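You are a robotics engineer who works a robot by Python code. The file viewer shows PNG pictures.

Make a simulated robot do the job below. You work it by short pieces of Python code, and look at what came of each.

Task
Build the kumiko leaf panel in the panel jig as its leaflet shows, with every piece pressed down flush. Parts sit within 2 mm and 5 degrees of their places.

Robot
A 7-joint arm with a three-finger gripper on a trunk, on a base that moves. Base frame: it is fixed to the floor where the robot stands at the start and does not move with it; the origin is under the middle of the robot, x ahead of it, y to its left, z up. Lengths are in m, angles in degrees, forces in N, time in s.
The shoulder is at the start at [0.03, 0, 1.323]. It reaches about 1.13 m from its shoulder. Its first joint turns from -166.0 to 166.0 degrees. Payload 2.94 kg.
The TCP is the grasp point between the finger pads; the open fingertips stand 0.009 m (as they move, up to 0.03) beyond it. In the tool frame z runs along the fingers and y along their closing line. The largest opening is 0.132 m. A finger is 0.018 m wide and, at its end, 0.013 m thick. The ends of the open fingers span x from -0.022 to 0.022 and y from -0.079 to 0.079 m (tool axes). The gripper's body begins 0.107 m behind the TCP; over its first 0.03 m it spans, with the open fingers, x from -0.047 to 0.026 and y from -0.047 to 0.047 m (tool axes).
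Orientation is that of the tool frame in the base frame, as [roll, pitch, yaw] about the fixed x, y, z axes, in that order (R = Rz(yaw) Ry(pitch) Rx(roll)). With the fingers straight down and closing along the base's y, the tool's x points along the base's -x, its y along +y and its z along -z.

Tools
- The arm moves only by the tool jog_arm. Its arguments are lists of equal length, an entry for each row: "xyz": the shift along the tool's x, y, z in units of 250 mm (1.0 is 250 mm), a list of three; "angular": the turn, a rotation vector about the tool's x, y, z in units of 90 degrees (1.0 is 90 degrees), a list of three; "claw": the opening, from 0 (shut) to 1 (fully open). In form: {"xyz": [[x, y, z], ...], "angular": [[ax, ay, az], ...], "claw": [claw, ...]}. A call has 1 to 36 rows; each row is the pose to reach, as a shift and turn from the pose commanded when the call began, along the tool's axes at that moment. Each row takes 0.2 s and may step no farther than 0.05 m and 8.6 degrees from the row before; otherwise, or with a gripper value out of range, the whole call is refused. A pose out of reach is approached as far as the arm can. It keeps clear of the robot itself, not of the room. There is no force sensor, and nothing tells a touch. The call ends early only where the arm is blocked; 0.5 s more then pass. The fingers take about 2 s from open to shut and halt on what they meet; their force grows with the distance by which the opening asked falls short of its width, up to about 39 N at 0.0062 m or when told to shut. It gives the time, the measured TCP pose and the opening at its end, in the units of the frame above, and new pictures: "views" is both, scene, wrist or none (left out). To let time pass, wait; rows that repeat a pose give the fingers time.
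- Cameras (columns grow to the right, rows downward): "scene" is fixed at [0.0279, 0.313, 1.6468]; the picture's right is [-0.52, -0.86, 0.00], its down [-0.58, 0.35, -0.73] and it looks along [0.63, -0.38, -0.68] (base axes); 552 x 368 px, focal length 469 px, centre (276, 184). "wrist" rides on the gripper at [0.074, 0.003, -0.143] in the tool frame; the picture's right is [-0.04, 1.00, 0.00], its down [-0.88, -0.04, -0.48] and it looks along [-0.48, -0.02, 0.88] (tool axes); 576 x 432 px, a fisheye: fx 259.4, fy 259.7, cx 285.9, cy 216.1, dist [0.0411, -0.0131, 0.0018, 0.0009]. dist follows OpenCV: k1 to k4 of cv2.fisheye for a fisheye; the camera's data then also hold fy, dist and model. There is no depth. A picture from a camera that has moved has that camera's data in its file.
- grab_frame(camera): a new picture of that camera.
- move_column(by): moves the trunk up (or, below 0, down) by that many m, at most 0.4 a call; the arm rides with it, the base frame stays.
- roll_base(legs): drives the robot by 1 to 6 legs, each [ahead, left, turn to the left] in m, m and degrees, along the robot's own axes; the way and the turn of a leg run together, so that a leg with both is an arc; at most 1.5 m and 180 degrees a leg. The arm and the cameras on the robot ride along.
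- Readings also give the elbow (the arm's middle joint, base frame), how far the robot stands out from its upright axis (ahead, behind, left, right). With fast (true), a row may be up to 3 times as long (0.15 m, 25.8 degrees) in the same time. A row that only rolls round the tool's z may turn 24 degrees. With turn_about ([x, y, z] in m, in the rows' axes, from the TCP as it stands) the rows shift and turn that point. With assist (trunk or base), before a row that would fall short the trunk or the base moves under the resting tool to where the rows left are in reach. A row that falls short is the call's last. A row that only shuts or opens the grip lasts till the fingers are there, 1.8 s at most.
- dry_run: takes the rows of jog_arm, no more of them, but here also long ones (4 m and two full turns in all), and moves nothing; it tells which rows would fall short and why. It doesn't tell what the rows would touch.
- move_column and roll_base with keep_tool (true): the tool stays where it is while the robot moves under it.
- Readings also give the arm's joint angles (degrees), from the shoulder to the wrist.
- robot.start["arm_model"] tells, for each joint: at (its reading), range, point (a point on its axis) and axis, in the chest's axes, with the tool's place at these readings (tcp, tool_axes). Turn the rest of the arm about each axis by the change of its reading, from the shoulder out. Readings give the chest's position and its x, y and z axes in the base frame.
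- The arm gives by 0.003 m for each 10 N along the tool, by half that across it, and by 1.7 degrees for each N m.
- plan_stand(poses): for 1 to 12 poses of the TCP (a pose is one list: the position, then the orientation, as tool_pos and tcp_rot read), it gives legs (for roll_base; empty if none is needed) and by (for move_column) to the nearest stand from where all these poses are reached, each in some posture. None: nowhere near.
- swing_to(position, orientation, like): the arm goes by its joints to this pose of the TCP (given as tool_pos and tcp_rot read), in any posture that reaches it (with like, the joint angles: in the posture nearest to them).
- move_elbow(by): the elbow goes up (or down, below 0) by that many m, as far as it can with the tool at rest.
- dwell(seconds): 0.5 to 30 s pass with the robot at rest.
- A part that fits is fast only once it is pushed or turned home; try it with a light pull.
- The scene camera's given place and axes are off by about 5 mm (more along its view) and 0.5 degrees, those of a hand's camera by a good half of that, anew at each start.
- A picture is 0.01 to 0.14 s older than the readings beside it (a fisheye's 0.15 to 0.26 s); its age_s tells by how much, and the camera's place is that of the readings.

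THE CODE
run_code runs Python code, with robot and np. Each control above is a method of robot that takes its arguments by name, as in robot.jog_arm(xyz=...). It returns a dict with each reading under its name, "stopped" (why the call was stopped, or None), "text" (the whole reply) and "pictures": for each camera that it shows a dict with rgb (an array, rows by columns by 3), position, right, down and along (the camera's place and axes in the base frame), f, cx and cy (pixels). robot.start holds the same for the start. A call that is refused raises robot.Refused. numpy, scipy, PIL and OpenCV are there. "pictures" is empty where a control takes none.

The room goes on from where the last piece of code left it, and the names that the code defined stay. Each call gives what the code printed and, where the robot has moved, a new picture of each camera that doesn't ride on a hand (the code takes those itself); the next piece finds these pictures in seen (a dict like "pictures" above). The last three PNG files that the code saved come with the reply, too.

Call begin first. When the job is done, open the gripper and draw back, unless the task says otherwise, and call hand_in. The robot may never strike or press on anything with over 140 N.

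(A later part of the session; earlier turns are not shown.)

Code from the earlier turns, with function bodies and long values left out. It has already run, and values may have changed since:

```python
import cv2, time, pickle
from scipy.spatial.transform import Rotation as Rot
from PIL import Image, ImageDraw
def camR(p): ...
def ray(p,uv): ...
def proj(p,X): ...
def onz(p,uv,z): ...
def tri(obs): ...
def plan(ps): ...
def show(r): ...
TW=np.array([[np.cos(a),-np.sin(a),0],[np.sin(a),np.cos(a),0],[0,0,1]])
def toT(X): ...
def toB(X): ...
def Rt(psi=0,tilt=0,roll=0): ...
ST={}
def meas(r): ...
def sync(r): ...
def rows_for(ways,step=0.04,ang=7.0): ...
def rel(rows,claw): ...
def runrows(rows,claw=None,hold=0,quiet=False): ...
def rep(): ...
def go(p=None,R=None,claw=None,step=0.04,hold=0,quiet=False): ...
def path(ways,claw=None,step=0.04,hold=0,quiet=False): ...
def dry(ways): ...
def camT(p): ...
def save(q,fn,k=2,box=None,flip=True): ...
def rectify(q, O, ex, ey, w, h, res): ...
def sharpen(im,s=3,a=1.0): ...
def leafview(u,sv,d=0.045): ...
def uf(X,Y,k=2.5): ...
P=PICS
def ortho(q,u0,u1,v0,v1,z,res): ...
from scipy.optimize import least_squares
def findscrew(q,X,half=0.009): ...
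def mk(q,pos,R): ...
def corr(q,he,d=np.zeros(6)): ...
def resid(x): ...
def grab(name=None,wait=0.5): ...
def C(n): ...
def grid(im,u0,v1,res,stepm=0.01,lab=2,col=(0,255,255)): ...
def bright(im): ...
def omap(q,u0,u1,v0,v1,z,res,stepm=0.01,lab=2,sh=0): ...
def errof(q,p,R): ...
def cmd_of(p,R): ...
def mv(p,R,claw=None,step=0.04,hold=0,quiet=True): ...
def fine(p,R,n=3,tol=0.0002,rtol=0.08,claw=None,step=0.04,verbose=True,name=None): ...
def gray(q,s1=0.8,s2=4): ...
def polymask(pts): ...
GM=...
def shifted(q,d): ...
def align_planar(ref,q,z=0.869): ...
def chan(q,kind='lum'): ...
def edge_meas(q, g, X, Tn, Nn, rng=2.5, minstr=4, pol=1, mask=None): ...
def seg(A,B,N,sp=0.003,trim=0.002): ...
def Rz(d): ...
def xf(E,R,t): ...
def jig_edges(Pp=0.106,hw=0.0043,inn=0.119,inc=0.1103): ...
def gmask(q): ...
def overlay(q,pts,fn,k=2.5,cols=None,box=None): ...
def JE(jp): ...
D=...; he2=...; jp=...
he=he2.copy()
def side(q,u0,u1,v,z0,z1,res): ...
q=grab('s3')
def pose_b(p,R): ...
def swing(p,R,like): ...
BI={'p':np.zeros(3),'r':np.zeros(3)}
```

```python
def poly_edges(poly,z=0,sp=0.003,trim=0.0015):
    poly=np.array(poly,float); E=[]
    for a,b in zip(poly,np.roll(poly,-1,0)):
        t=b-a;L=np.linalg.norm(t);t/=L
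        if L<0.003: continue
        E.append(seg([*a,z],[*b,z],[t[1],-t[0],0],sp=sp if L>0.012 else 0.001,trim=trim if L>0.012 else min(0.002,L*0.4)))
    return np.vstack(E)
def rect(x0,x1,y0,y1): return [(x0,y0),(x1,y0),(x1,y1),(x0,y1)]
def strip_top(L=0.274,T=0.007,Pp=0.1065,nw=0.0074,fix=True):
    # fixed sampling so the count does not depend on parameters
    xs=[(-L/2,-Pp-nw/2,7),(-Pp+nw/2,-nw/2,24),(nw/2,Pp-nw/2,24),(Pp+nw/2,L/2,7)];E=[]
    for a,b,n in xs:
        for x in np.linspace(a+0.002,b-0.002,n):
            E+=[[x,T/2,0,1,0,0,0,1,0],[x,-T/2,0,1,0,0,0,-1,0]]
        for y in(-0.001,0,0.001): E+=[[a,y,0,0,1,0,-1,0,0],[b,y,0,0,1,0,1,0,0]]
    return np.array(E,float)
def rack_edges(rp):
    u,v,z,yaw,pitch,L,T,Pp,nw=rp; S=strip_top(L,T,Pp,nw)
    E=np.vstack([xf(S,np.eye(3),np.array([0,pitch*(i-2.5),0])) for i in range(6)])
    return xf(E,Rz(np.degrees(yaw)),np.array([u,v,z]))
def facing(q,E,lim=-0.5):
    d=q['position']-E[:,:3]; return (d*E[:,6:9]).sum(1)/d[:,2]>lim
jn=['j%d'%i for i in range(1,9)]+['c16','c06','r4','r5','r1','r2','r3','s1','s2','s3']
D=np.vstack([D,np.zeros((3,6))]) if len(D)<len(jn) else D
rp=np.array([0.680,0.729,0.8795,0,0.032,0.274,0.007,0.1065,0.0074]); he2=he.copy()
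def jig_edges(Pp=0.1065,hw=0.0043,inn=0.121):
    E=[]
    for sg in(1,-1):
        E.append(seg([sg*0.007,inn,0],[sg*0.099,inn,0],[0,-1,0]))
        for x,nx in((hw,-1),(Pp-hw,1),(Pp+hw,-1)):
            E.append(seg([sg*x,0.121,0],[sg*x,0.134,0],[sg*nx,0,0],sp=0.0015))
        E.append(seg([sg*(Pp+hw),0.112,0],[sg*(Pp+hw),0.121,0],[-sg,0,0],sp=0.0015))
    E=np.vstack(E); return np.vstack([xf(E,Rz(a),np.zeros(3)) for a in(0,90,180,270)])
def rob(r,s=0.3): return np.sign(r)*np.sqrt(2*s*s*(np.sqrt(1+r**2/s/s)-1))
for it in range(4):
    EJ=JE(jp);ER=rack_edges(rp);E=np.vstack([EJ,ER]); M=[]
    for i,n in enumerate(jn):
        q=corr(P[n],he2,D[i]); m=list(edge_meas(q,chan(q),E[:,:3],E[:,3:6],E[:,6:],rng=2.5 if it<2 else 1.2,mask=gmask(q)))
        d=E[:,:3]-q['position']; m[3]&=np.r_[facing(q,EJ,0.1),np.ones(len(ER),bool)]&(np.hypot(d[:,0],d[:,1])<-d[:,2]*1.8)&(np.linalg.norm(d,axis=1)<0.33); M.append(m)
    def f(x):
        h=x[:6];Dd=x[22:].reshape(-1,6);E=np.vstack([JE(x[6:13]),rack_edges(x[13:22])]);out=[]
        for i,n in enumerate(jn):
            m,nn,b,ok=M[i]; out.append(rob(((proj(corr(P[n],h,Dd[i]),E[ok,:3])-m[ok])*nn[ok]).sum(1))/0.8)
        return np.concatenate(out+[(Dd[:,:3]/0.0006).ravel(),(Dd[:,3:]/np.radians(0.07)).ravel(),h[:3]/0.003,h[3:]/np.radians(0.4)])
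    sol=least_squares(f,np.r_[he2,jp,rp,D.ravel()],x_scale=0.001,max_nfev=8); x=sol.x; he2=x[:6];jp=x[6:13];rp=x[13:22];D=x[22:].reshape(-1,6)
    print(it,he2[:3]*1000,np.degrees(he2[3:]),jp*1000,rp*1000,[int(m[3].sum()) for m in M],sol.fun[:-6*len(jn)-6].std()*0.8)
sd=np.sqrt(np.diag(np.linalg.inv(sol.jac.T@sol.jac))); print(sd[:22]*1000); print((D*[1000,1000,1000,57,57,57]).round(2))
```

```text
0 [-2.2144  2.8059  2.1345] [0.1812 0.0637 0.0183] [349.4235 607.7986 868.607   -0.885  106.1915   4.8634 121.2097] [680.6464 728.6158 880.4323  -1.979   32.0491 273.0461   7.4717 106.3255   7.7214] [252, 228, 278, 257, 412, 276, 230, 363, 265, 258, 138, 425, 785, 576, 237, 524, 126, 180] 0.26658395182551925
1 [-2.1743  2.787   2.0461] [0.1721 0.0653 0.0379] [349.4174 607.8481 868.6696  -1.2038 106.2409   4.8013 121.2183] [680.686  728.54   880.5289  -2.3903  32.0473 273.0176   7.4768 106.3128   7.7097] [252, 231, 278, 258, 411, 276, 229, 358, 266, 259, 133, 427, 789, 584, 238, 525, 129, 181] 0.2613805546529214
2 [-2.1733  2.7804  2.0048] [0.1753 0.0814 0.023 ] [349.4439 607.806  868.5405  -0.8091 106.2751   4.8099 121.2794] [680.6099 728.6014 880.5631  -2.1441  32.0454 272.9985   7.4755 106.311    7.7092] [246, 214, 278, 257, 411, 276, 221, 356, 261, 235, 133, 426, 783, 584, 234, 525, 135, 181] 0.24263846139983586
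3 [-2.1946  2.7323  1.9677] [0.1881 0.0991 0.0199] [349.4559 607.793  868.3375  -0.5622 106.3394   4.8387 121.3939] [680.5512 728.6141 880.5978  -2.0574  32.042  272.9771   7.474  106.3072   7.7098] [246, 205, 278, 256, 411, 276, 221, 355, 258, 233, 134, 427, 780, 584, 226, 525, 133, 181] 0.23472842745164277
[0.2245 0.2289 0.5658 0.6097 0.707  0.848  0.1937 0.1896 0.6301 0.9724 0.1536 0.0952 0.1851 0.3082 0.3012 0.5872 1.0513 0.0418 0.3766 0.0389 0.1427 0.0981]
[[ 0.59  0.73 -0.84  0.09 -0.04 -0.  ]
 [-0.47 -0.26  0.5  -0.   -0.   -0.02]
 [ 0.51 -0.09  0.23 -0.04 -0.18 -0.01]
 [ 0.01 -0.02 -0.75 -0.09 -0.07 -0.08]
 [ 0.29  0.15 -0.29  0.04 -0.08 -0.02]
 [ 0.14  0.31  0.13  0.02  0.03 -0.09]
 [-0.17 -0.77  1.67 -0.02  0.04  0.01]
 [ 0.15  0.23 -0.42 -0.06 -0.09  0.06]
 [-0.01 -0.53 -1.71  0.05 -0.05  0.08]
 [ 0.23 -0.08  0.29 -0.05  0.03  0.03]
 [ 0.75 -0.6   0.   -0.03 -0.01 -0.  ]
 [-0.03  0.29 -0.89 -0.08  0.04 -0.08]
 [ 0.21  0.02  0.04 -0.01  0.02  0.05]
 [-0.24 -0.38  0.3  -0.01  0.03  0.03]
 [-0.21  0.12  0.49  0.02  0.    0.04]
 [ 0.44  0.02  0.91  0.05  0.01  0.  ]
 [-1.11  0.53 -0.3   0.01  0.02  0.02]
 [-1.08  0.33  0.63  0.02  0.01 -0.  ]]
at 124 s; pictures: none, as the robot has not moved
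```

```python
he=he2.copy()
JC=jp[:2].copy(); JYAW=-0.07; PP=0.1063; HH=0.024; TT=0.00745; LL=0.273
EJIG=JE(jp)
def diag_poly(L=0.140,T=TT): h=T/2; return [(-L/2,0),(-L/2+h,-h),(L/2-h,-h),(L/2,0),(L/2-h,h),(-L/2+h,h)]
def hinge_poly(L=0.0715,T=TT): h=T/2; return [(-L/2,0),(-L/2+0.0018,-h),(L/2-0.009,-h),(L/2,0),(L/2-0.009,h),(-L/2+0.0018,h)]
def key_poly(L=0.038,T=TT): h=T/2; return [(-L/2,0),(-L/2+0.003,-h),(L/2-h,-h),(L/2,0),(L/2-h,h),(-L/2+0.003,h)]
KIND={'up':dict(E=strip_top(LL,TT,PP,0.0077),poly=rect(-LL/2,LL/2,-TT/2,TT/2),ch='lum'),
      'down':dict(poly=rect(-LL/2,LL/2,-TT/2,TT/2),ch='lum'),
      'diag':dict(poly=diag_poly(),ch='lum'),'hinge':dict(poly=hinge_poly(),ch='or'),'key':dict(poly=key_poly(),ch=None)}
for k,v in KIND.items():
    if 'E' not in v: v['E']=poly_edges(v['poly'],sp=0.004 if k in('down','diag') else 0.002)
PC={}
def rackpos(du,row): return np.array([rp[0],rp[1],rp[2]])+Rz(np.degrees(rp[3]))@np.array([du,rp[4]*(3.5-row),0])
RY=np.degrees(rp[3])
for i in range(1,7): PC['S%d'%i]=dict(kind='up',R=Rz(RY),t=rackpos(0,i))
for i in range(4): PC['D%d'%(i+1)]=dict(kind='diag',R=Rz(RY),t=rackpos((-0.075,0.075)[i%2],7+i//2))
for i in range(8): PC['H%d'%(i+1)]=dict(kind='hinge',R=Rz(RY),t=rackpos((-0.095,0.010)[i%2],9+i//2))
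for i in range(4): PC['K%d'%(i+1)]=dict(kind='key',R=Rz(RY),t=rackpos(0.1045,9+i))
def chan(q,kind='lum'):
    f=q['rgb'].astype(np.float32)
    g={'lum':lambda:f.mean(2),'red':lambda:f[...,0],'or':lambda:f[...,0]-0.55*f[...,1]-0.1*f[...,2]}[kind]()
    return cv2.GaussianBlur(g*(2 if kind=='or' else 1),(0,0),0.5)
def planes(pc,grow=0):
    poly=np.array(KIND[pc['kind']]['poly']); t=np.roll(poly,-1,0)-poly; n=np.stack([t[:,1],-t[:,0]],1); n/=np.linalg.norm(n,axis=1)[:,None]
    N=np.vstack([np.c_[n,np.zeros(len(n))],[0,0,1],[0,0,-1]]); d=np.r_[(n*poly).sum(1)+grow,0,HH]
    N=N@pc['R'].T; return N,d+N@pc['t']
def occluded(cam,X,pcs,grow=0.0012):
    occ=np.zeros(len(X),bool); Dv=cam-X
    for pc in pcs:
        N,d=planes(pc,grow); a=Dv@N.T; b=d-X@N.T
        with np.errstate(divide='ignore',invalid='ignore'): t=b/a
        lo=np.where(a<0,t,-np.inf).max(1); hi=np.where(a>0,t,np.inf).min(1)
        occ|=(np.maximum(lo,0)<np.minimum(hi,1))
    return occ
HELD={'name':None}
def world_pieces(q):
    o={k:v for k,v in PC.items()}
    if HELD['name']: o[HELD['name']]=dict(kind=PC[HELD['name']]['kind'],R=q['tR']@HELD['R'],t=q['tp']+q['tR']@HELD['t'])
    return o
def piece_meas(q,name,pcs,rng,G,mask=None):
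    pc=pcs[name]; K=KIND[pc['kind']]; E=xf(K['E'],pc['R'],pc['t'])
    d=E[:,:3]-q['position']; sel=(np.linalg.norm(d,axis=1)<0.30)&(np.hypot(d[:,0],d[:,1])<np.abs(d[:,2])*1.8)|(name==HELD['name'])
    if not sel.any(): return None
    if K['ch'] not in G: G[K['ch']]=chan(q,K['ch'])
    m,n,b,ok=edge_meas(q,G[K['ch']],E[:,:3],E[:,3:6],E[:,6:],rng=rng,minstr=6,mask=gmask(q) if mask is None else mask)
    ok&=sel&~occluded(q['position'],E[:,:3]-np.array([0,0,0.0005]),[v for k,v in pcs.items() if k!=name and np.linalg.norm(v['t']-pc['t'])<0.25],0.002)
    return E[ok,:3],m[ok],n[ok],K['E'][ok,:3]
USEJIG={'on':True}
def loc(q,skip=(),show=None,verbose=False,sp=0.0006,sr=0.07,kinds=('up','down','diag')):
    d=np.zeros(6); G={'lum':chan(q)}
    for rng in(3.0,1.5):
        c=shifted(q,d); pcs=world_pieces(c); M=[]
        if USEJIG['on']:
            E=EJIG; m,n,b,ok=edge_meas(c,G['lum'],E[:,:3],E[:,3:6],E[:,6:],rng=rng,mask=gmask(q)); dd=E[:,:3]-c['position']
            ok&=facing(c,E,0.1)&(np.hypot(dd[:,0],dd[:,1])<-dd[:,2]*1.8)&(np.linalg.norm(dd,axis=1)<0.33)&~occluded(c['position'],E[:,:3],pcs.values(),0.004)
            M.append((E[ok,:3],m[ok],n[ok]))
        for k,v in pcs.items():
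            if k==HELD['name'] or k in skip or v['kind'] not in kinds or v.get('loose'): continue
            o=piece_meas(c,k,pcs,rng,G)
            if o is not None: M.append(o[:3])
        X,m,n=[np.vstack([a[i] for a in M]) for i in range(3)]
        f=lambda d: np.r_[rob(((proj(shifted(q,d),X)-m)*n).sum(1))/0.8,d[:3]/sp,d[3:]/np.radians(sr)]
        s_=least_squares(f,d,x_scale=0.001); d=s_.x
    o=shifted(q,d); o['raw']=q.get('raw'); o['n']=len(X); o['res']=s_.fun[:-6].std()*0.8 if len(X) else 0; o['d']=d
    if verbose: print('loc n',len(X),'res %.2f'%o['res'],'d',(d[:3]*1000).round(2),np.degrees(d[3:]).round(2),'tp',o['tp'])
    if show: overlay(o,[proj(o,X),m],show)
    return o
TIP=0.026
def claw_of(w): return (w+0.0008)/0.142
t=PC['S6']['t']; print(t)
dry([([0.68,0.809,0.895],Rt(-90,0))])
mv(t+[0,0,TIP+0.03],Rt(-90+RY,0),claw=claw_of(0.017),hold=4)
q=loc(grab('p1'),show='a.png',verbose=True); print(errof(q,t+[0,0,TIP+0.03],Rt(-90+RY,0)),q['w'])
```

```text
[0.6804 0.6485 0.8806]
every row is in reach
loc n 721 res 0.14 d [ 0.08 -0.32  1.38] [-0.02  0.01 -0.02] tp [0.6809 0.6478 0.9372]
(array([-0.0005,  0.0007, -0.0006]), array([0.0715, 0.0318, 0.0082])) 0.0162
at 128 s; pictures: scene, a.png
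```

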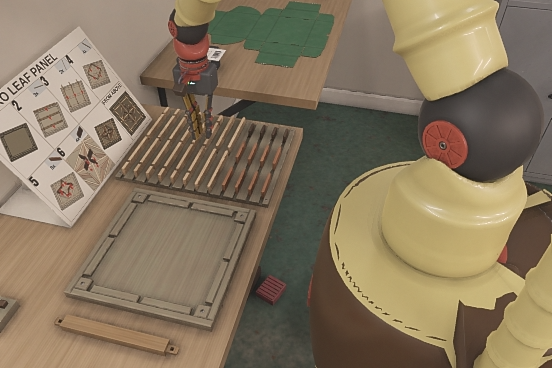

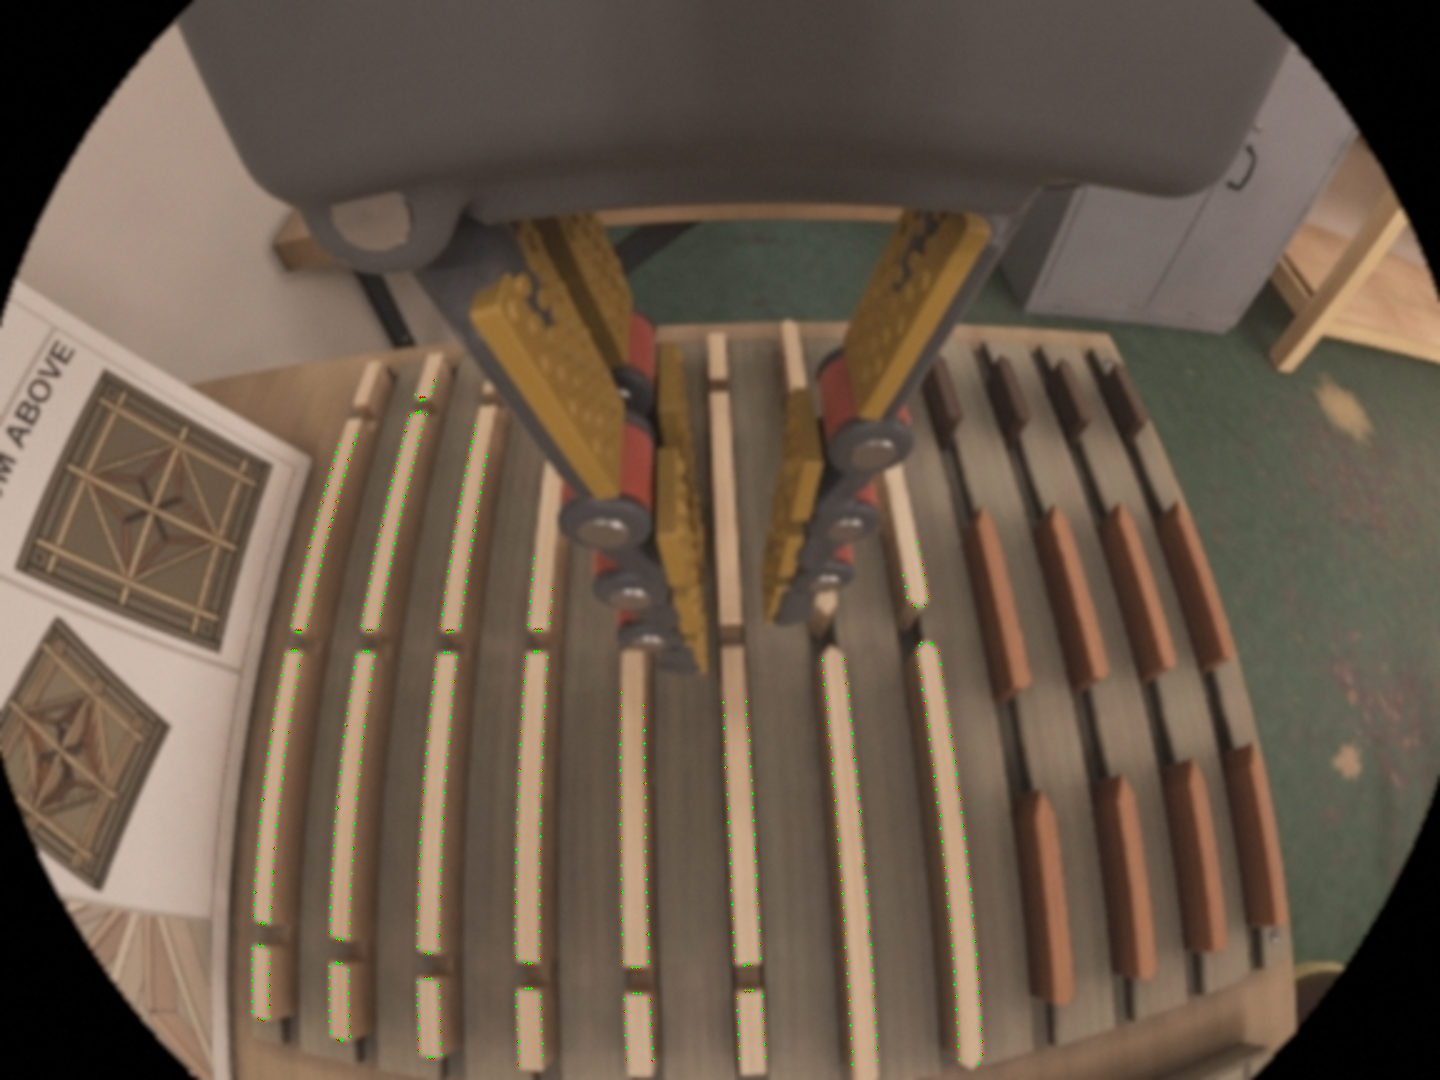

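```python
def servo(p,R,tol=0.0005,n=3,claw=None,step=0.02,verbose=True,skip=(),ztol=None,lift=0.0,rtol=0.15):
    p=np.array(p,float); ztol=ztol or tol*1.5
    for i in range(n+1):
        if i and lift: 
            a,b=cmd_of(p,R); path([(a+[0,0,lift],b),(a,b)],claw,step,quiet=True)
        else: mv(p,R,claw,step)
        q=loc(grab(),skip=skip); e,er=errof(q,p,R)
        if verbose: print('  servo',i,(e*1000).round(2),er.round(2),'n',q['n'],'res %.2f'%q['res'])
        if (np.abs(e[:2]).max()<tol and abs(e[2])<ztol and np.abs(er).max()<rtol) or i==n: break
        BI['p']=BI['p']+e*0.8; BI['r']=BI['r']+er*0.8
    return q
def grip(w,rows=3):
    return runrows([(ST['p'],ST['R'])]*rows,claw=max(0,claw_of(w)),quiet=True)
Rg=Rt(-90+RY,0)
q0=servo(t+[0,0,TIP-0.011],Rg,n=3)
r=grip(0.003); q1=loc(grab(wait=1.0),skip=['S6'],verbose=True); print(q1['w'])
save(q0,'a.png',2.5);save(q1,'b.png',2.5)
```

```text
servo 0 [ 0.58  1.36 -0.07] [0.06 0.02 0.  ] n 686 res 0.18
  servo 1 [-0.5   0.32 -0.19] [0.06 0.05 0.01] n 689 res 0.18
loc n 640 res 0.18 d [ 0.43  0.39 -1.  ] [-0.01 -0.02 -0.05] tp [0.6801 0.6485 0.8957]
0.0069
at 133 s; pictures: scene, a.png, b.png
```

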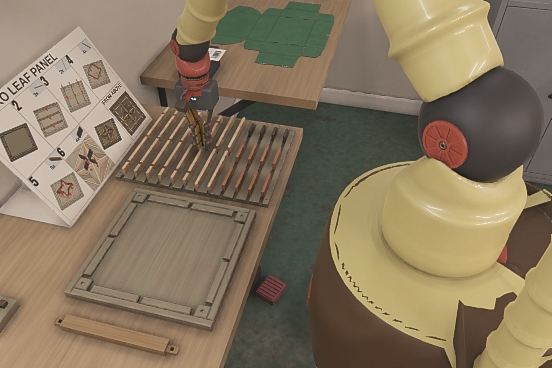

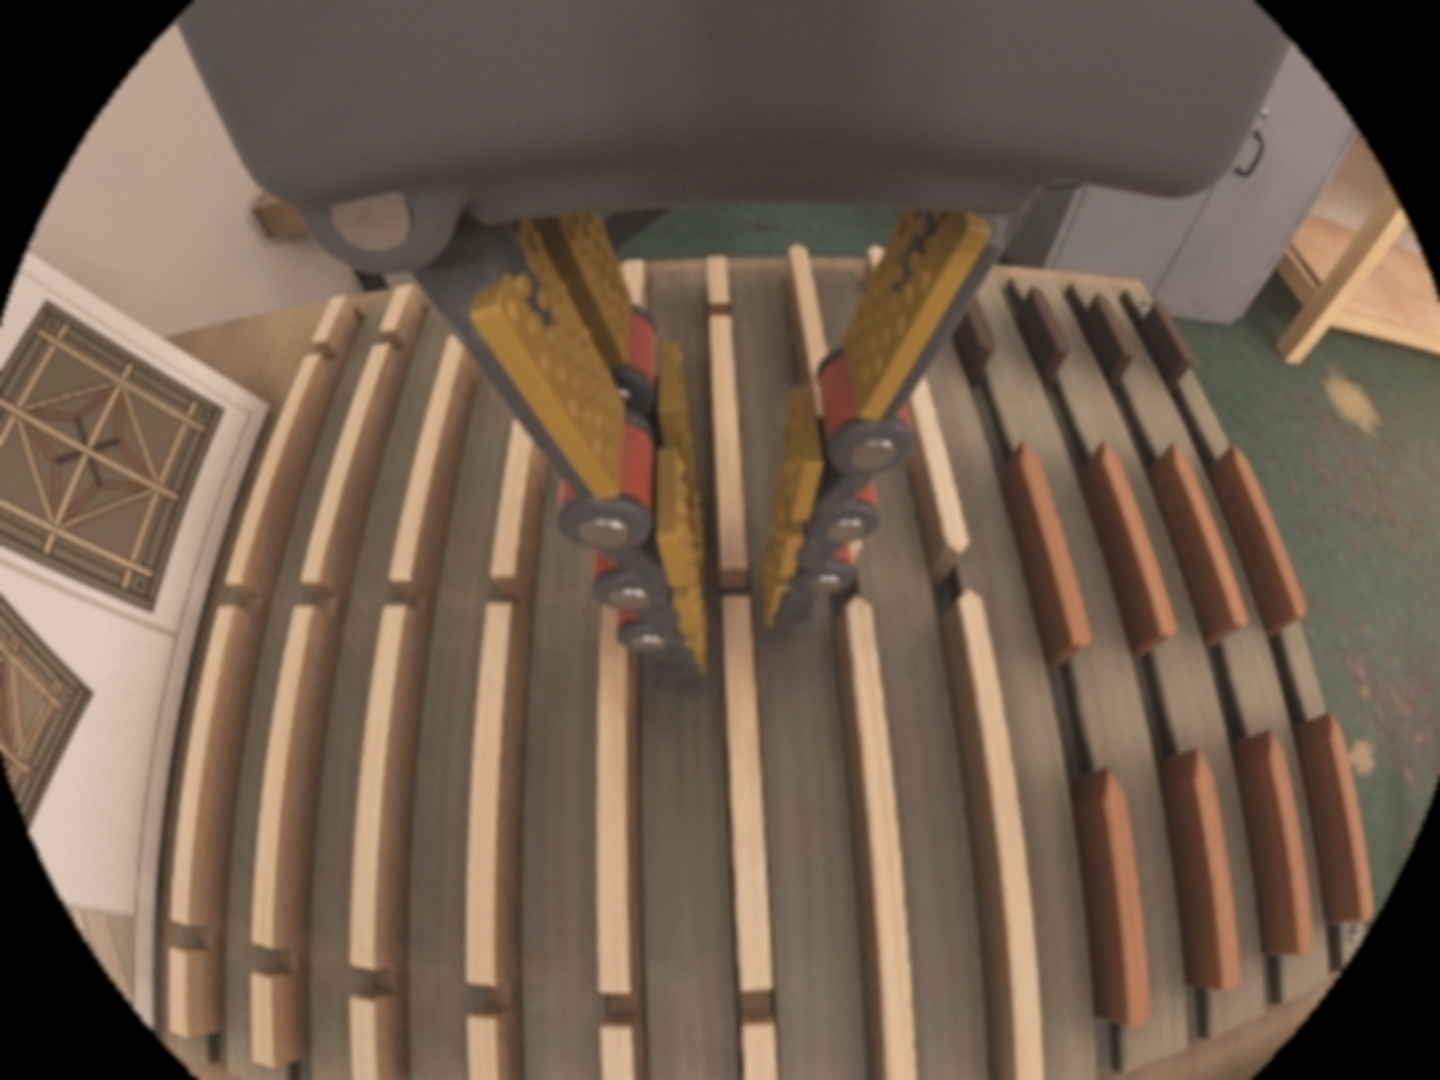

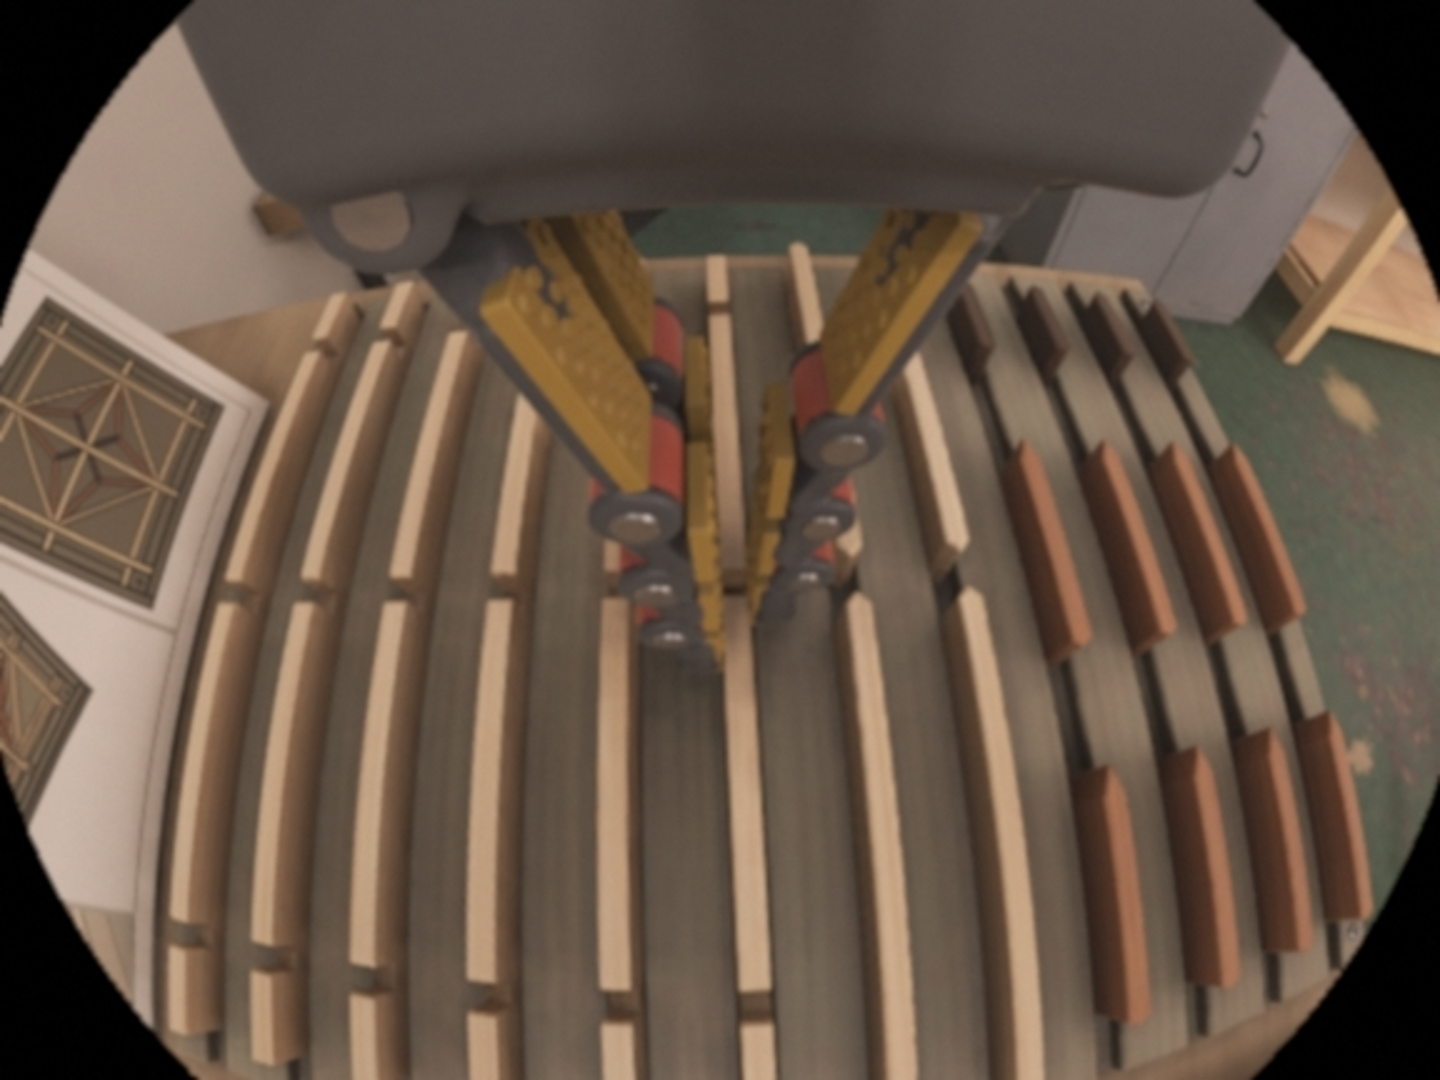

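```python
GMH=GM&~polymask([(660,215),(850,215),(790,350),(755,380),(752,420),(700,420),(700,330),(690,300)])
def fit_piece(qs,name,sig=(0.002,0.002,0.001,1,1,1),show=None,verbose=True,mask=None,rngs=(4,2,1.5)):
    # pose change in the piece's own frame
    if not isinstance(qs,list): qs=[qs]
    held=name==HELD['name']; obj=HELD if held else PC[name]; R0,t0=obj['R'].copy(),obj['t'].copy()
    sg=np.r_[sig[:3],np.radians(sig[3:])]; d=np.zeros(6); Gs=[{} for q in qs]
    def ap(d): return R0@Rot.from_rotvec(d[3:]).as_matrix(), t0+R0@d[:3]
    def wpts(q,Xl,d):
        R,t=ap(d); X=Xl@R.T+t
        return X@q['tR'].T+q['tp'] if held else X
    for rng in rngs:
        obj['R'],obj['t']=ap(d)
        M=[(q,piece_meas(q,name,world_pieces(q),rng,G,mask=(GMH if held else None) if mask is None else mask)) for q,G in zip(qs,Gs)]
        M=[(q,o) for q,o in M if o is not None and len(o[0])]
        f=lambda d: np.concatenate([rob(((proj(q,wpts(q,o[3],d))-o[1])*o[2]).sum(1))/0.4 for q,o in M]+[d/sg])
        s_=least_squares(f,d,x_scale=0.001); d=s_.x
    obj['R'],obj['t']=ap(d)
    sd=np.sqrt(np.diag(np.linalg.inv(s_.jac.T@s_.jac)))
    if verbose: print('fit',name,'n',len(s_.fun)-6,'res %.2f'%(s_.fun[:-6].std()*0.4),'d',(d[:3]*1000).round(2),np.degrees(d[3:]).round(2),'sd',(sd[:3]*1000).round(2),np.degrees(sd[3:]).round(2),'t',obj['t'])
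    if show: q,o=M[0]; overlay(q,[proj(q,wpts(q,KIND[PC[name]['kind']]['E'][:,:3],d)),o[1]],show)
    return d
def take(name,q):
    HELD['name']=name; HELD['R']=q['tR'].T@PC[name]['R']; HELD['t']=q['tR'].T@(PC[name]['t']-q['tp'])
take('S6',q1); print(HELD)
fit_piece(q1,'S6',sig=(0.001,0.001,0.0003,0.2,0.2,0.5))
mv(t+[0,0,TIP+0.005],Rg,step=0.008); mv(t+[0,0,TIP+0.05],Rg,step=0.02)
q=loc(grab(),verbose=True); fit_piece(q,'S6',sig=(0.001,0.001,0.001,0.2,1,0.5),show='a.png'); print(HELD,q['w'])
```

```text
{'name': 'S6', 'R': array([[-1.    ,  0.0002,  0.0001],
       [ 0.0002,  1.    , -0.005 ],
       [-0.0001, -0.005 , -1.    ]]), 't': array([-0.0003,  0.0001,  0.0151])}
fit S6 n 94 res 0.19 d [-0.62  0.47 -0.17] [ 0.01 -0.1  -0.02] sd [0.16 0.04 0.22] [0.2  0.15 0.03] t [0.0004 0.0005 0.0152]
loc n 657 res 0.13 d [-0.58 -0.94 -0.47] [-0.09  0.02  0.  ] tp [0.6807 0.6488 0.9566]
fit S6 n 93 res 0.18 d [-0.74 -0.13 -1.27] [ 0.01 -0.98  0.05] sd [0.29 0.04 0.48] [0.2  0.33 0.03] t [0.0011 0.0004 0.0165]
{'name': 'S6', 'R': array([[-0.9998,  0.0007,  0.0189],
       [ 0.0006,  1.    , -0.0053],
       [-0.0189, -0.0053, -0.9998]]), 't': array([0.0011, 0.0004, 0.0165])} 0.0069
at 136 s; pictures: scene, a.png
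```

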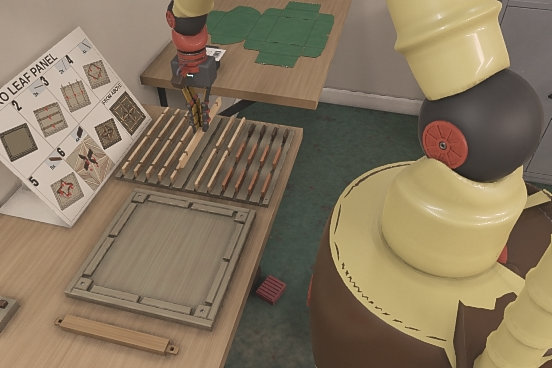

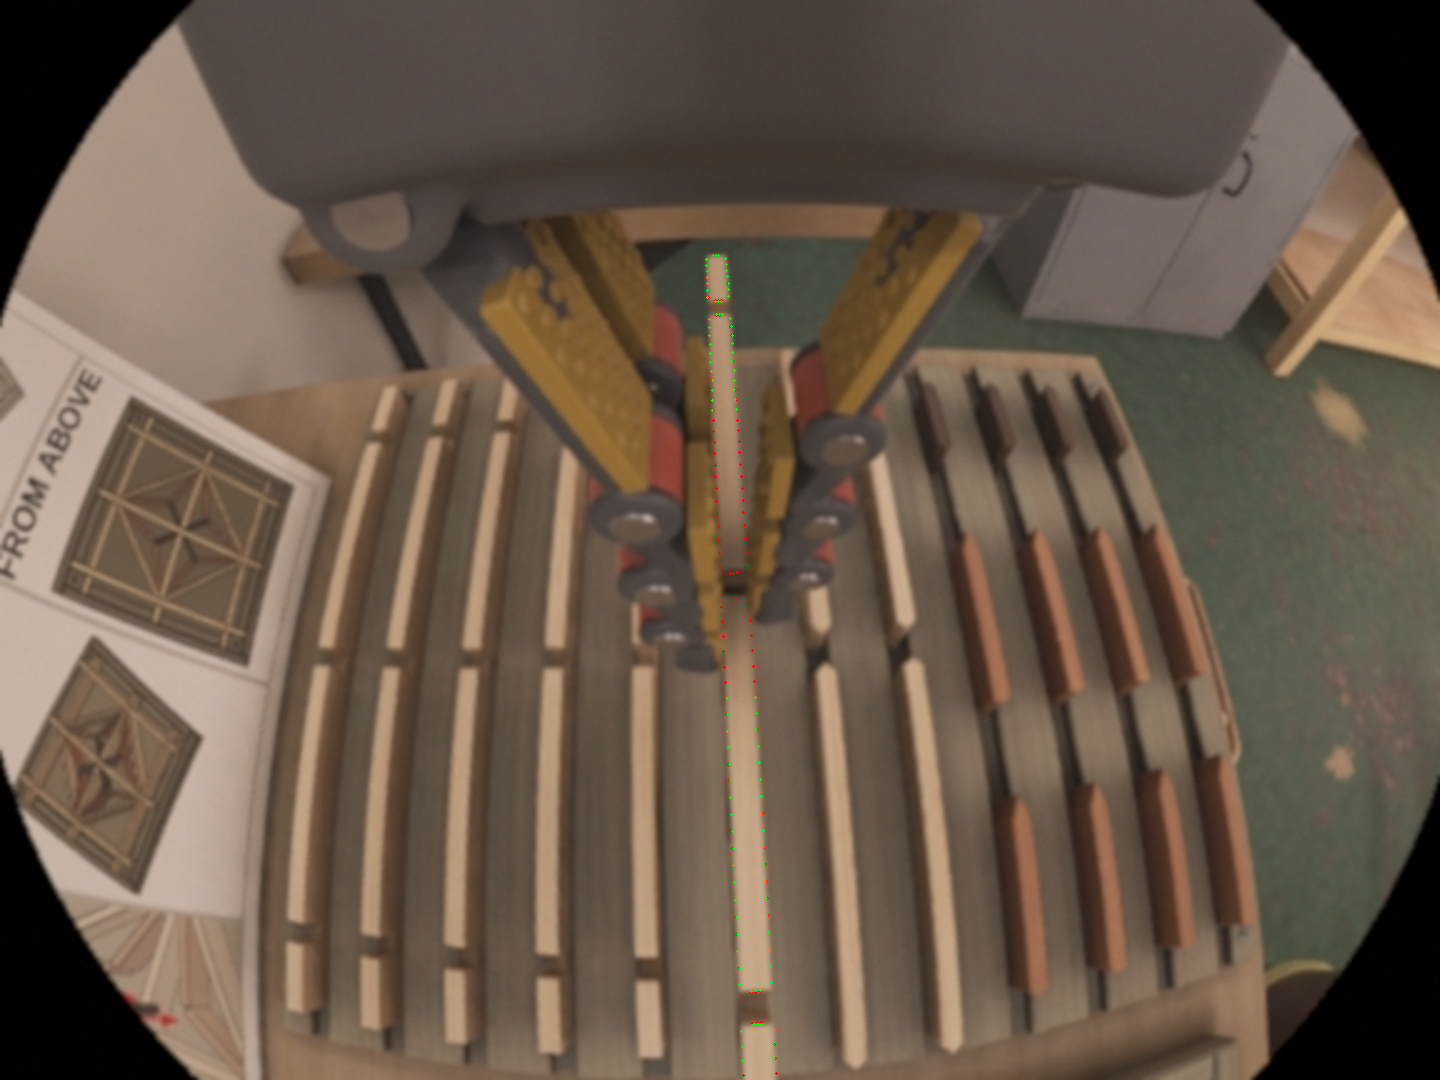

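```python
take('S6',q1); fit_piece(q,'S6',sig=(0.001,0.001,0.0002,0.1,0.05,0.5))
ZF=0.863; ZT=ZF+HH
def jigpos(x,y,dz=0): return np.r_[JC,ZT+dz]+Rz(JYAW)@np.array([x,y,0])
def tool_for(t,R):
    Rtool=R@HELD['R'].T; return np.array(t)-Rtool@HELD['t'],Rtool
def heldpose(q): return q['tp']+q['tR']@HELD['t'], q['tR']@HELD['R']
Rp=Rz(JYAW)
p,R=tool_for(jigpos(0,PP,0.05),Rp); mv(p,R)
p,R=tool_for(jigpos(0,PP,0.012),Rp); q=servo(p,R,tol=0.0004,n=4); print(heldpose(q)[0]-jigpos(0,PP)); loc(grab(),show='a.png',verbose=True);
```

```text
fit S6 n 94 res 0.22 d [-0.62  0.4  -0.06] [ 0.   -0.01 -0.02] sd [0.13 0.04 0.15] [0.1  0.05 0.02] t [0.0004 0.0005 0.0151]
  servo 0 [-0.83  1.13  0.19] [-0.09 -0.07  0.07] n 173 res 0.16
  servo 1 [-0.53  0.18 -0.14] [-0.13  0.01  0.1 ] n 171 res 0.14
  servo 2 [ 0.5  -0.79  0.29] [-0.18 -0.03  0.1 ] n 170 res 0.17
  servo 3 [0.29 0.53 0.11] [0.33 0.12 0.1 ] n 172 res 0.16
  servo 4 [-0.12 -0.39  0.1 ] [-0.01  0.06 -0.41] n 172 res 0.16
[0.0001 0.0004 0.0119]
loc n 172 res 0.16 d [ 0.45 -1.18 -0.02] [-0.03  0.02 -0.03] tp [0.3501 0.714  0.914 ]
at 145 s; pictures: scene, a.png
```

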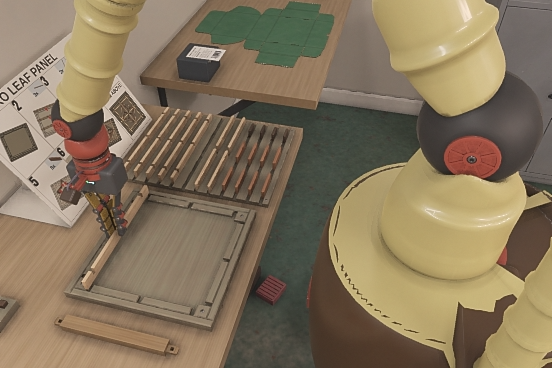

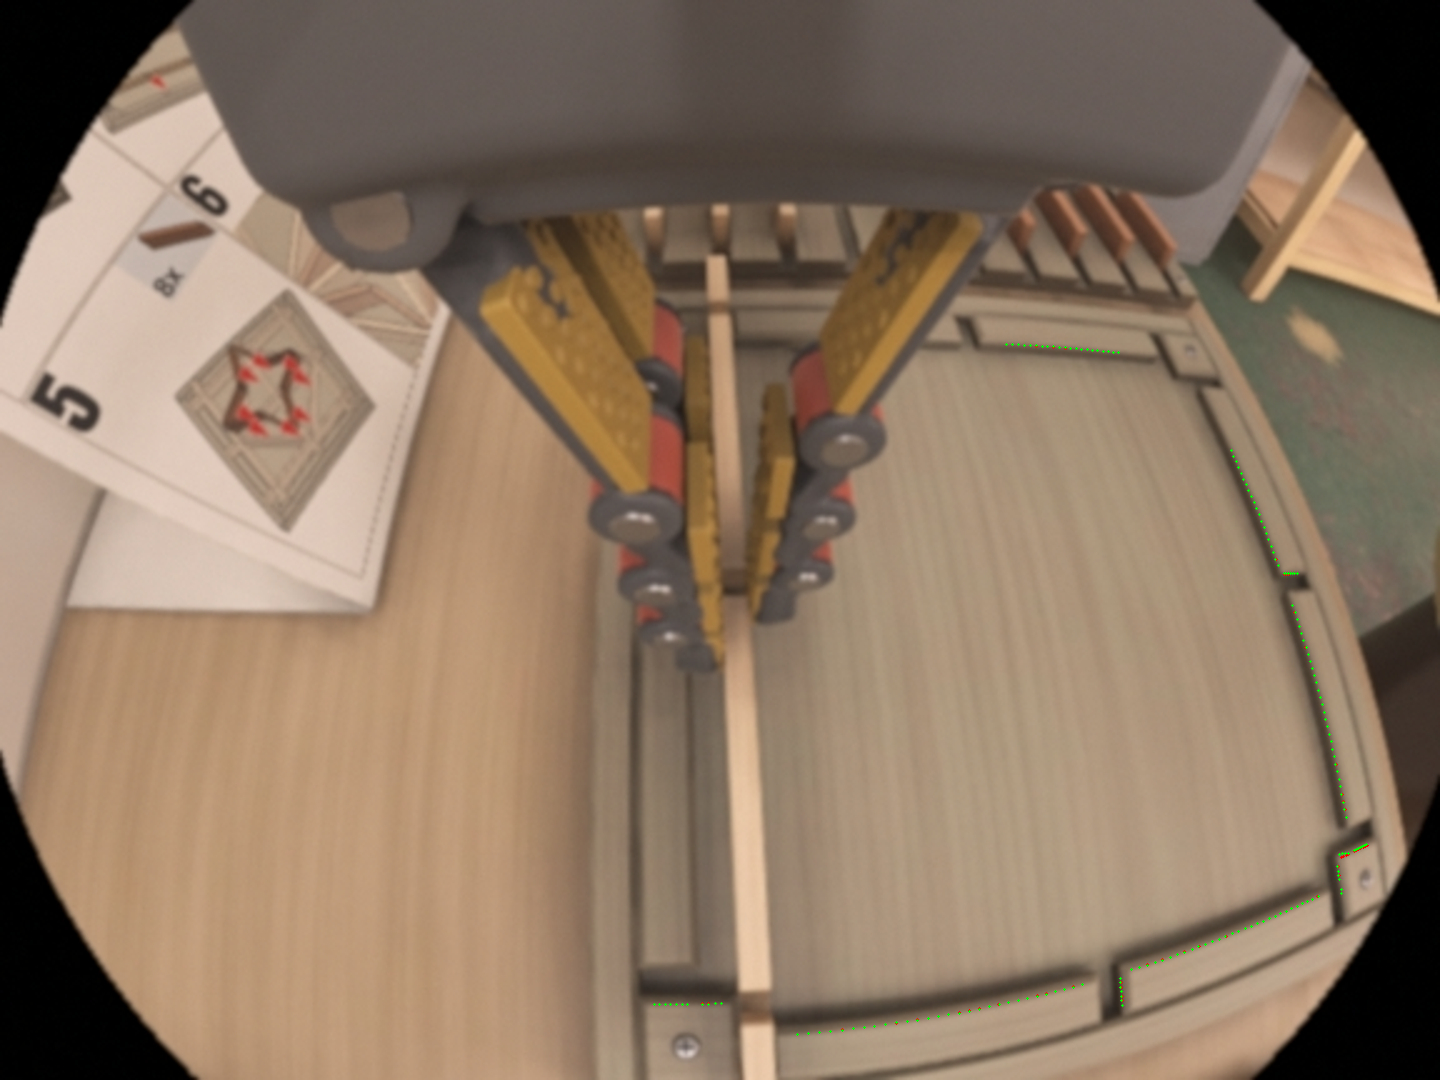

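```python
print(BI); BI['r']=np.zeros(3)
p,R=tool_for(jigpos(0,PP,0.02),Rp)
def trial(det,rot=0,hold=0,off=(0,0,0),roff=0):
    a,b=cmd_of(p+np.array(off)/1000,Rz(roff)@R); path([(a+np.array(det)/1000,Rz(rot)@b),(a,b)],step=0.02,hold=hold,quiet=True)
    q=loc(grab()); e,er=errof(q,p,R); print(det,rot,hold,off,roff,(-e*1000).round(2),(-er).round(2))
for i in range(3): trial((0,0,5),1.5)
for i in range(2): trial((0,0,5),-1.5)
for i in range(3): trial((0,0,5),0)
for i in range(2): trial((0,0,15),0)
trial((5,0,0));trial((-5,0,0));trial((0,5,0));trial((0,-5,0))
for o in(0.3,0.6,0.9): trial((0,0,5),0,0,(0,o,0))
for o in(0.1,0.2,0.3): trial((0,0,5),0,0,(0,0,0),o)
```

```text
{'p': array([0.    , 0.0019, 0.0003]), 'r': array([-0.0058,  0.0399,  0.2982])}
(0, 0, 5) 1.5 0 (0, 0, 0) 0 [ 0.49  0.12 -0.21] [-0.06 -0.11 -0.07]
(0, 0, 5) 1.5 0 (0, 0, 0) 0 [ 0.61  0.25 -0.37] [-0.17 -0.14  0.19]
(0, 0, 5) 1.5 0 (0, 0, 0) 0 [ 0.62  0.47 -1.02] [-0.37 -0.17 -0.02]
(0, 0, 5) -1.5 0 (0, 0, 0) 0 [ 0.05  0.84 -0.26] [-0.01  0.03 -0.07]
(0, 0, 5) -1.5 0 (0, 0, 0) 0 [ 0.21  0.78 -0.89] [-0.11 -0.01 -0.  ]
(0, 0, 5) 0 0 (0, 0, 0) 0 [ 0.32  0.73 -0.81] [-0.11 -0.01 -0.01]
(0, 0, 5) 0 0 (0, 0, 0) 0 [ 0.41  0.64 -0.58] [-0.11 -0.02 -0.01]
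(0, 0, 5) 0 0 (0, 0, 0) 0 [ 0.49  0.73 -0.34] [-0.11 -0.02 -0.01]
(0, 0, 15) 0 0 (0, 0, 0) 0 [ 0.44  0.51 -0.88] [-0.1  -0.02 -0.01]
(0, 0, 15) 0 0 (0, 0, 0) 0 [-0.03 -1.25 -0.91] [-0.13 -0.1  -0.01]
(5, 0, 0) 0 0 (0, 0, 0) 0 [ 0.27 -0.69 -0.5 ] [-0.09 -0.1  -0.01]
(-5, 0, 0) 0 0 (0, 0, 0) 0 [ 0.58 -0.53 -0.5 ] [-0.03 -0.06 -0.02]
(0, 5, 0) 0 0 (0, 0, 0) 0 [ 0.58 -0.3  -0.61] [-0.02 -0.07 -0.03]
(0, -5, 0) 0 0 (0, 0, 0) 0 [ 0.63 -0.4  -0.37] [-0.05 -0.06 -0.04]
(0, 0, 5) 0 0 (0, 0.3, 0) 0 [-0.16  0.37 -0.44] [-0.16 -0.03  0.02]
(0, 0, 5) 0 0 (0, 0.6, 0) 0 [-0.06  0.18 -0.87] [-0.17 -0.03  0.02]
(0, 0, 5) 0 0 (0, 0.9, 0) 0 [ 0.04  0.43 -0.55] [-0.16 -0.03  0.01]
(0, 0, 5) 0 0 (0, 0, 0) 0.1 [ 0.   -0.32 -0.65] [-0.13 -0.04 -0.02]
(0, 0, 5) 0 0 (0, 0, 0) 0.2 [ 0.04 -0.34 -0.19] [-0.13 -0.05 -0.02]
(0, 0, 5) 0 0 (0, 0, 0) 0.3 [0.21 0.03 0.09] [-0.06 -0.04 -0.  ]
at 173 s; pictures: scene
```

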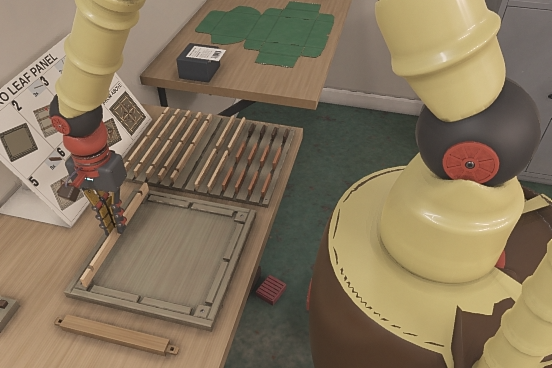

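```python
def servo(p,R,tol=0.0005,n=3,claw=None,step=0.02,verbose=True,skip=(),ztol=0.001,lift=0.0,rtol=0.15,gain=0.6):
    p=np.array(p,float); er=np.zeros(3)
    for i in range(n+1):
        a,b=cmd_of(p,R)
        if i and (lift or np.abs(er).max()>rtol):
            rr=Rot.from_rotvec(-er/np.abs(er).max()*0.8,degrees=True).as_matrix() if np.abs(er).max()>rtol else np.eye(3)
            path([(a+[0,0,max(lift,0.003)],rr@b),(a,b)],claw,step,quiet=True)
        else: go(a,b,claw,step,quiet=True)
        q=loc(grab(),skip=skip); e,er=errof(q,p,R)
        if verbose: print('  servo',i,(e*1000).round(2),er.round(2),'n',q['n'],'res %.2f'%q['res'])
        if (np.abs(e[:2]).max()<tol and abs(e[2])<ztol and np.abs(er).max()<=rtol) or i==n: break
        BI['p']=BI['p']+e*gain
    return q
def heldrep(q,t,R,tag=''):
    a,b=heldpose(q); e=R.T@(a-t)*1000; er=Rot.from_matrix(R.T@b).as_rotvec(degrees=True)
    print(tag,'piece off mm',e.round(2),'deg',er.round(2),'w',q['w'],'res %.2f'%q['res']); return e,er
def lower(t,R,dzs,step=0.004,off=(0,0)):
    for dz in dzs:
        p,Rr=tool_for(t+R@np.array([off[0],off[1],dz])/1000,R); mv(p,Rr,step=step); q=loc(grab(),sp=0.001); e,er=heldrep(q,t,R,'dz %g'%dz)
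        if e[2]-dz>2.2: print('blocked'); break
    return q,e
T1=jigpos(0,PP)
p,R=tool_for(T1+[0,0,0.011],Rp); q=servo(p,R,tol=0.0005,n=3)
q,e=lower(T1,Rp,[7,4,1,-1.5]); save(q,'a.png',2.5)
```

```text
servo 0 [-0.08  0.17  0.22] [0.02 0.04 0.03] n 171 res 0.15
dz 7 piece off mm [ 0.02 -0.38  6.79] deg [-0.04 -0.08 -0.02] w 0.0069 res 0.12
dz 4 piece off mm [ 0.27 -0.09  4.79] deg [-0.1   0.03 -0.04] w 0.0069 res 0.14
dz 1 piece off mm [ 0.36 -0.54  1.63] deg [-0.09  0.14 -0.06] w 0.0069 res 0.14
dz -1.5 piece off mm [ 0.36 -0.49  1.5 ] deg [-0.11  0.12 -0.04] w 0.0069 res 0.10
blocked
at 178 s; pictures: scene, a.png
```

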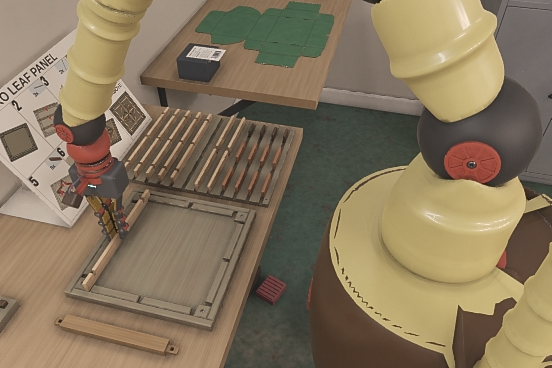

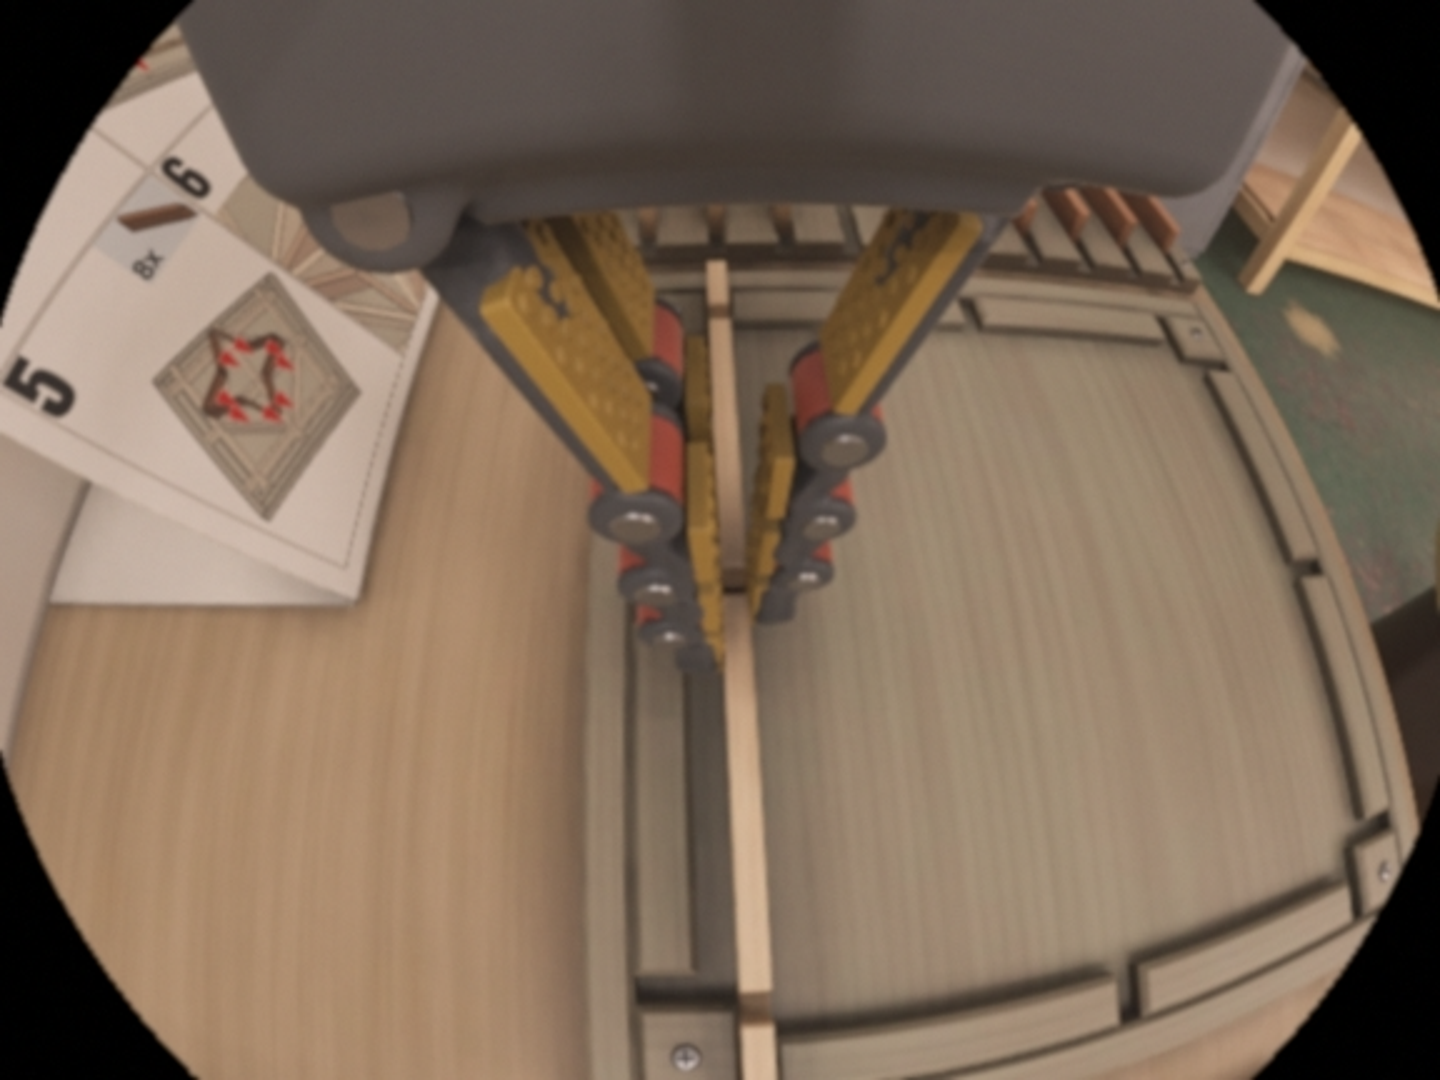

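```python
fit_piece(q,'S6',sig=(0.001,0.001,0.0003,0.1,2,0.5))
def drop(q):
    n=HELD['name']; PC[n]['t'],PC[n]['R']=heldpose(q); HELD['name']=None
p,R=tool_for(T1+[0,0,0.001],Rp); mv(q['tp']-[0,0,0.0005],Rt(-90+JYAW,0))
drop(q); grip(0.017); PC['S6']['loose']=True
mv(q['tp']+[0,0,0.04],Rt(-90+JYAW,0),step=0.015); qa=loc(grab(),verbose=True)
mv([0.35,0.63,0.94],Rt(0,0),claw=1.0,hold=3); qb=loc(grab(),verbose=True)
mv([0.35,0.72,0.94],Rt(0,0)); qc=loc(grab(),verbose=True)
fit_piece([qb,qa,qc],'S6',sig=(0.002,0.002,0.003,0.3,2,1),show='a.png'); print(PC['S6'],T1)
Image.fromarray(np.vstack([side(qb,0.20,0.50,T1[1]-0.0036,0.855,0.895,0.0002),side(qc,0.20,0.50,T1[1]-0.0036,0.855,0.895,0.0002)])).save('b.png')
```

```text
fit S6 n 93 res 0.13 d [-0.1   0.01 -0.2 ] [ 0.    0.75 -0.01] sd [0.2  0.04 0.26] [0.1  0.21 0.02] t [0.0005 0.0005 0.0153]
loc n 144 res 0.15 d [-0.   -0.67 -0.39] [-0.    0.02 -0.03] tp [0.3503 0.7133 0.9434]
loc n 179 res 0.42 d [ 0.4  -0.16 -1.29] [-0.01 -0.07  0.15] tp [0.3504 0.6309 0.9393]
loc n 203 res 0.28 d [ 0.59 -1.39 -2.12] [-0.02 -0.08  0.1 ] tp [0.35   0.7207 0.9396]
fit S6 n 300 res 0.24 d [ 0.37  0.26 -2.58] [-0.1  -1.22 -0.06] sd [0.08 0.04 0.09] [0.29 0.07 0.03] t [0.3502 0.7139 0.8857]
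{'kind': 'up', 'R': array([[ 1.    ,  0.0032, -0.0061],
       [-0.0032,  1.    ,  0.0037],
       [ 0.0061, -0.0037,  1.    ]]), 't': array([0.3502, 0.7139, 0.8857]), 'loose': True} [0.3496 0.7141 0.887 ]
at 186 s; pictures: scene, a.png, b.png
```

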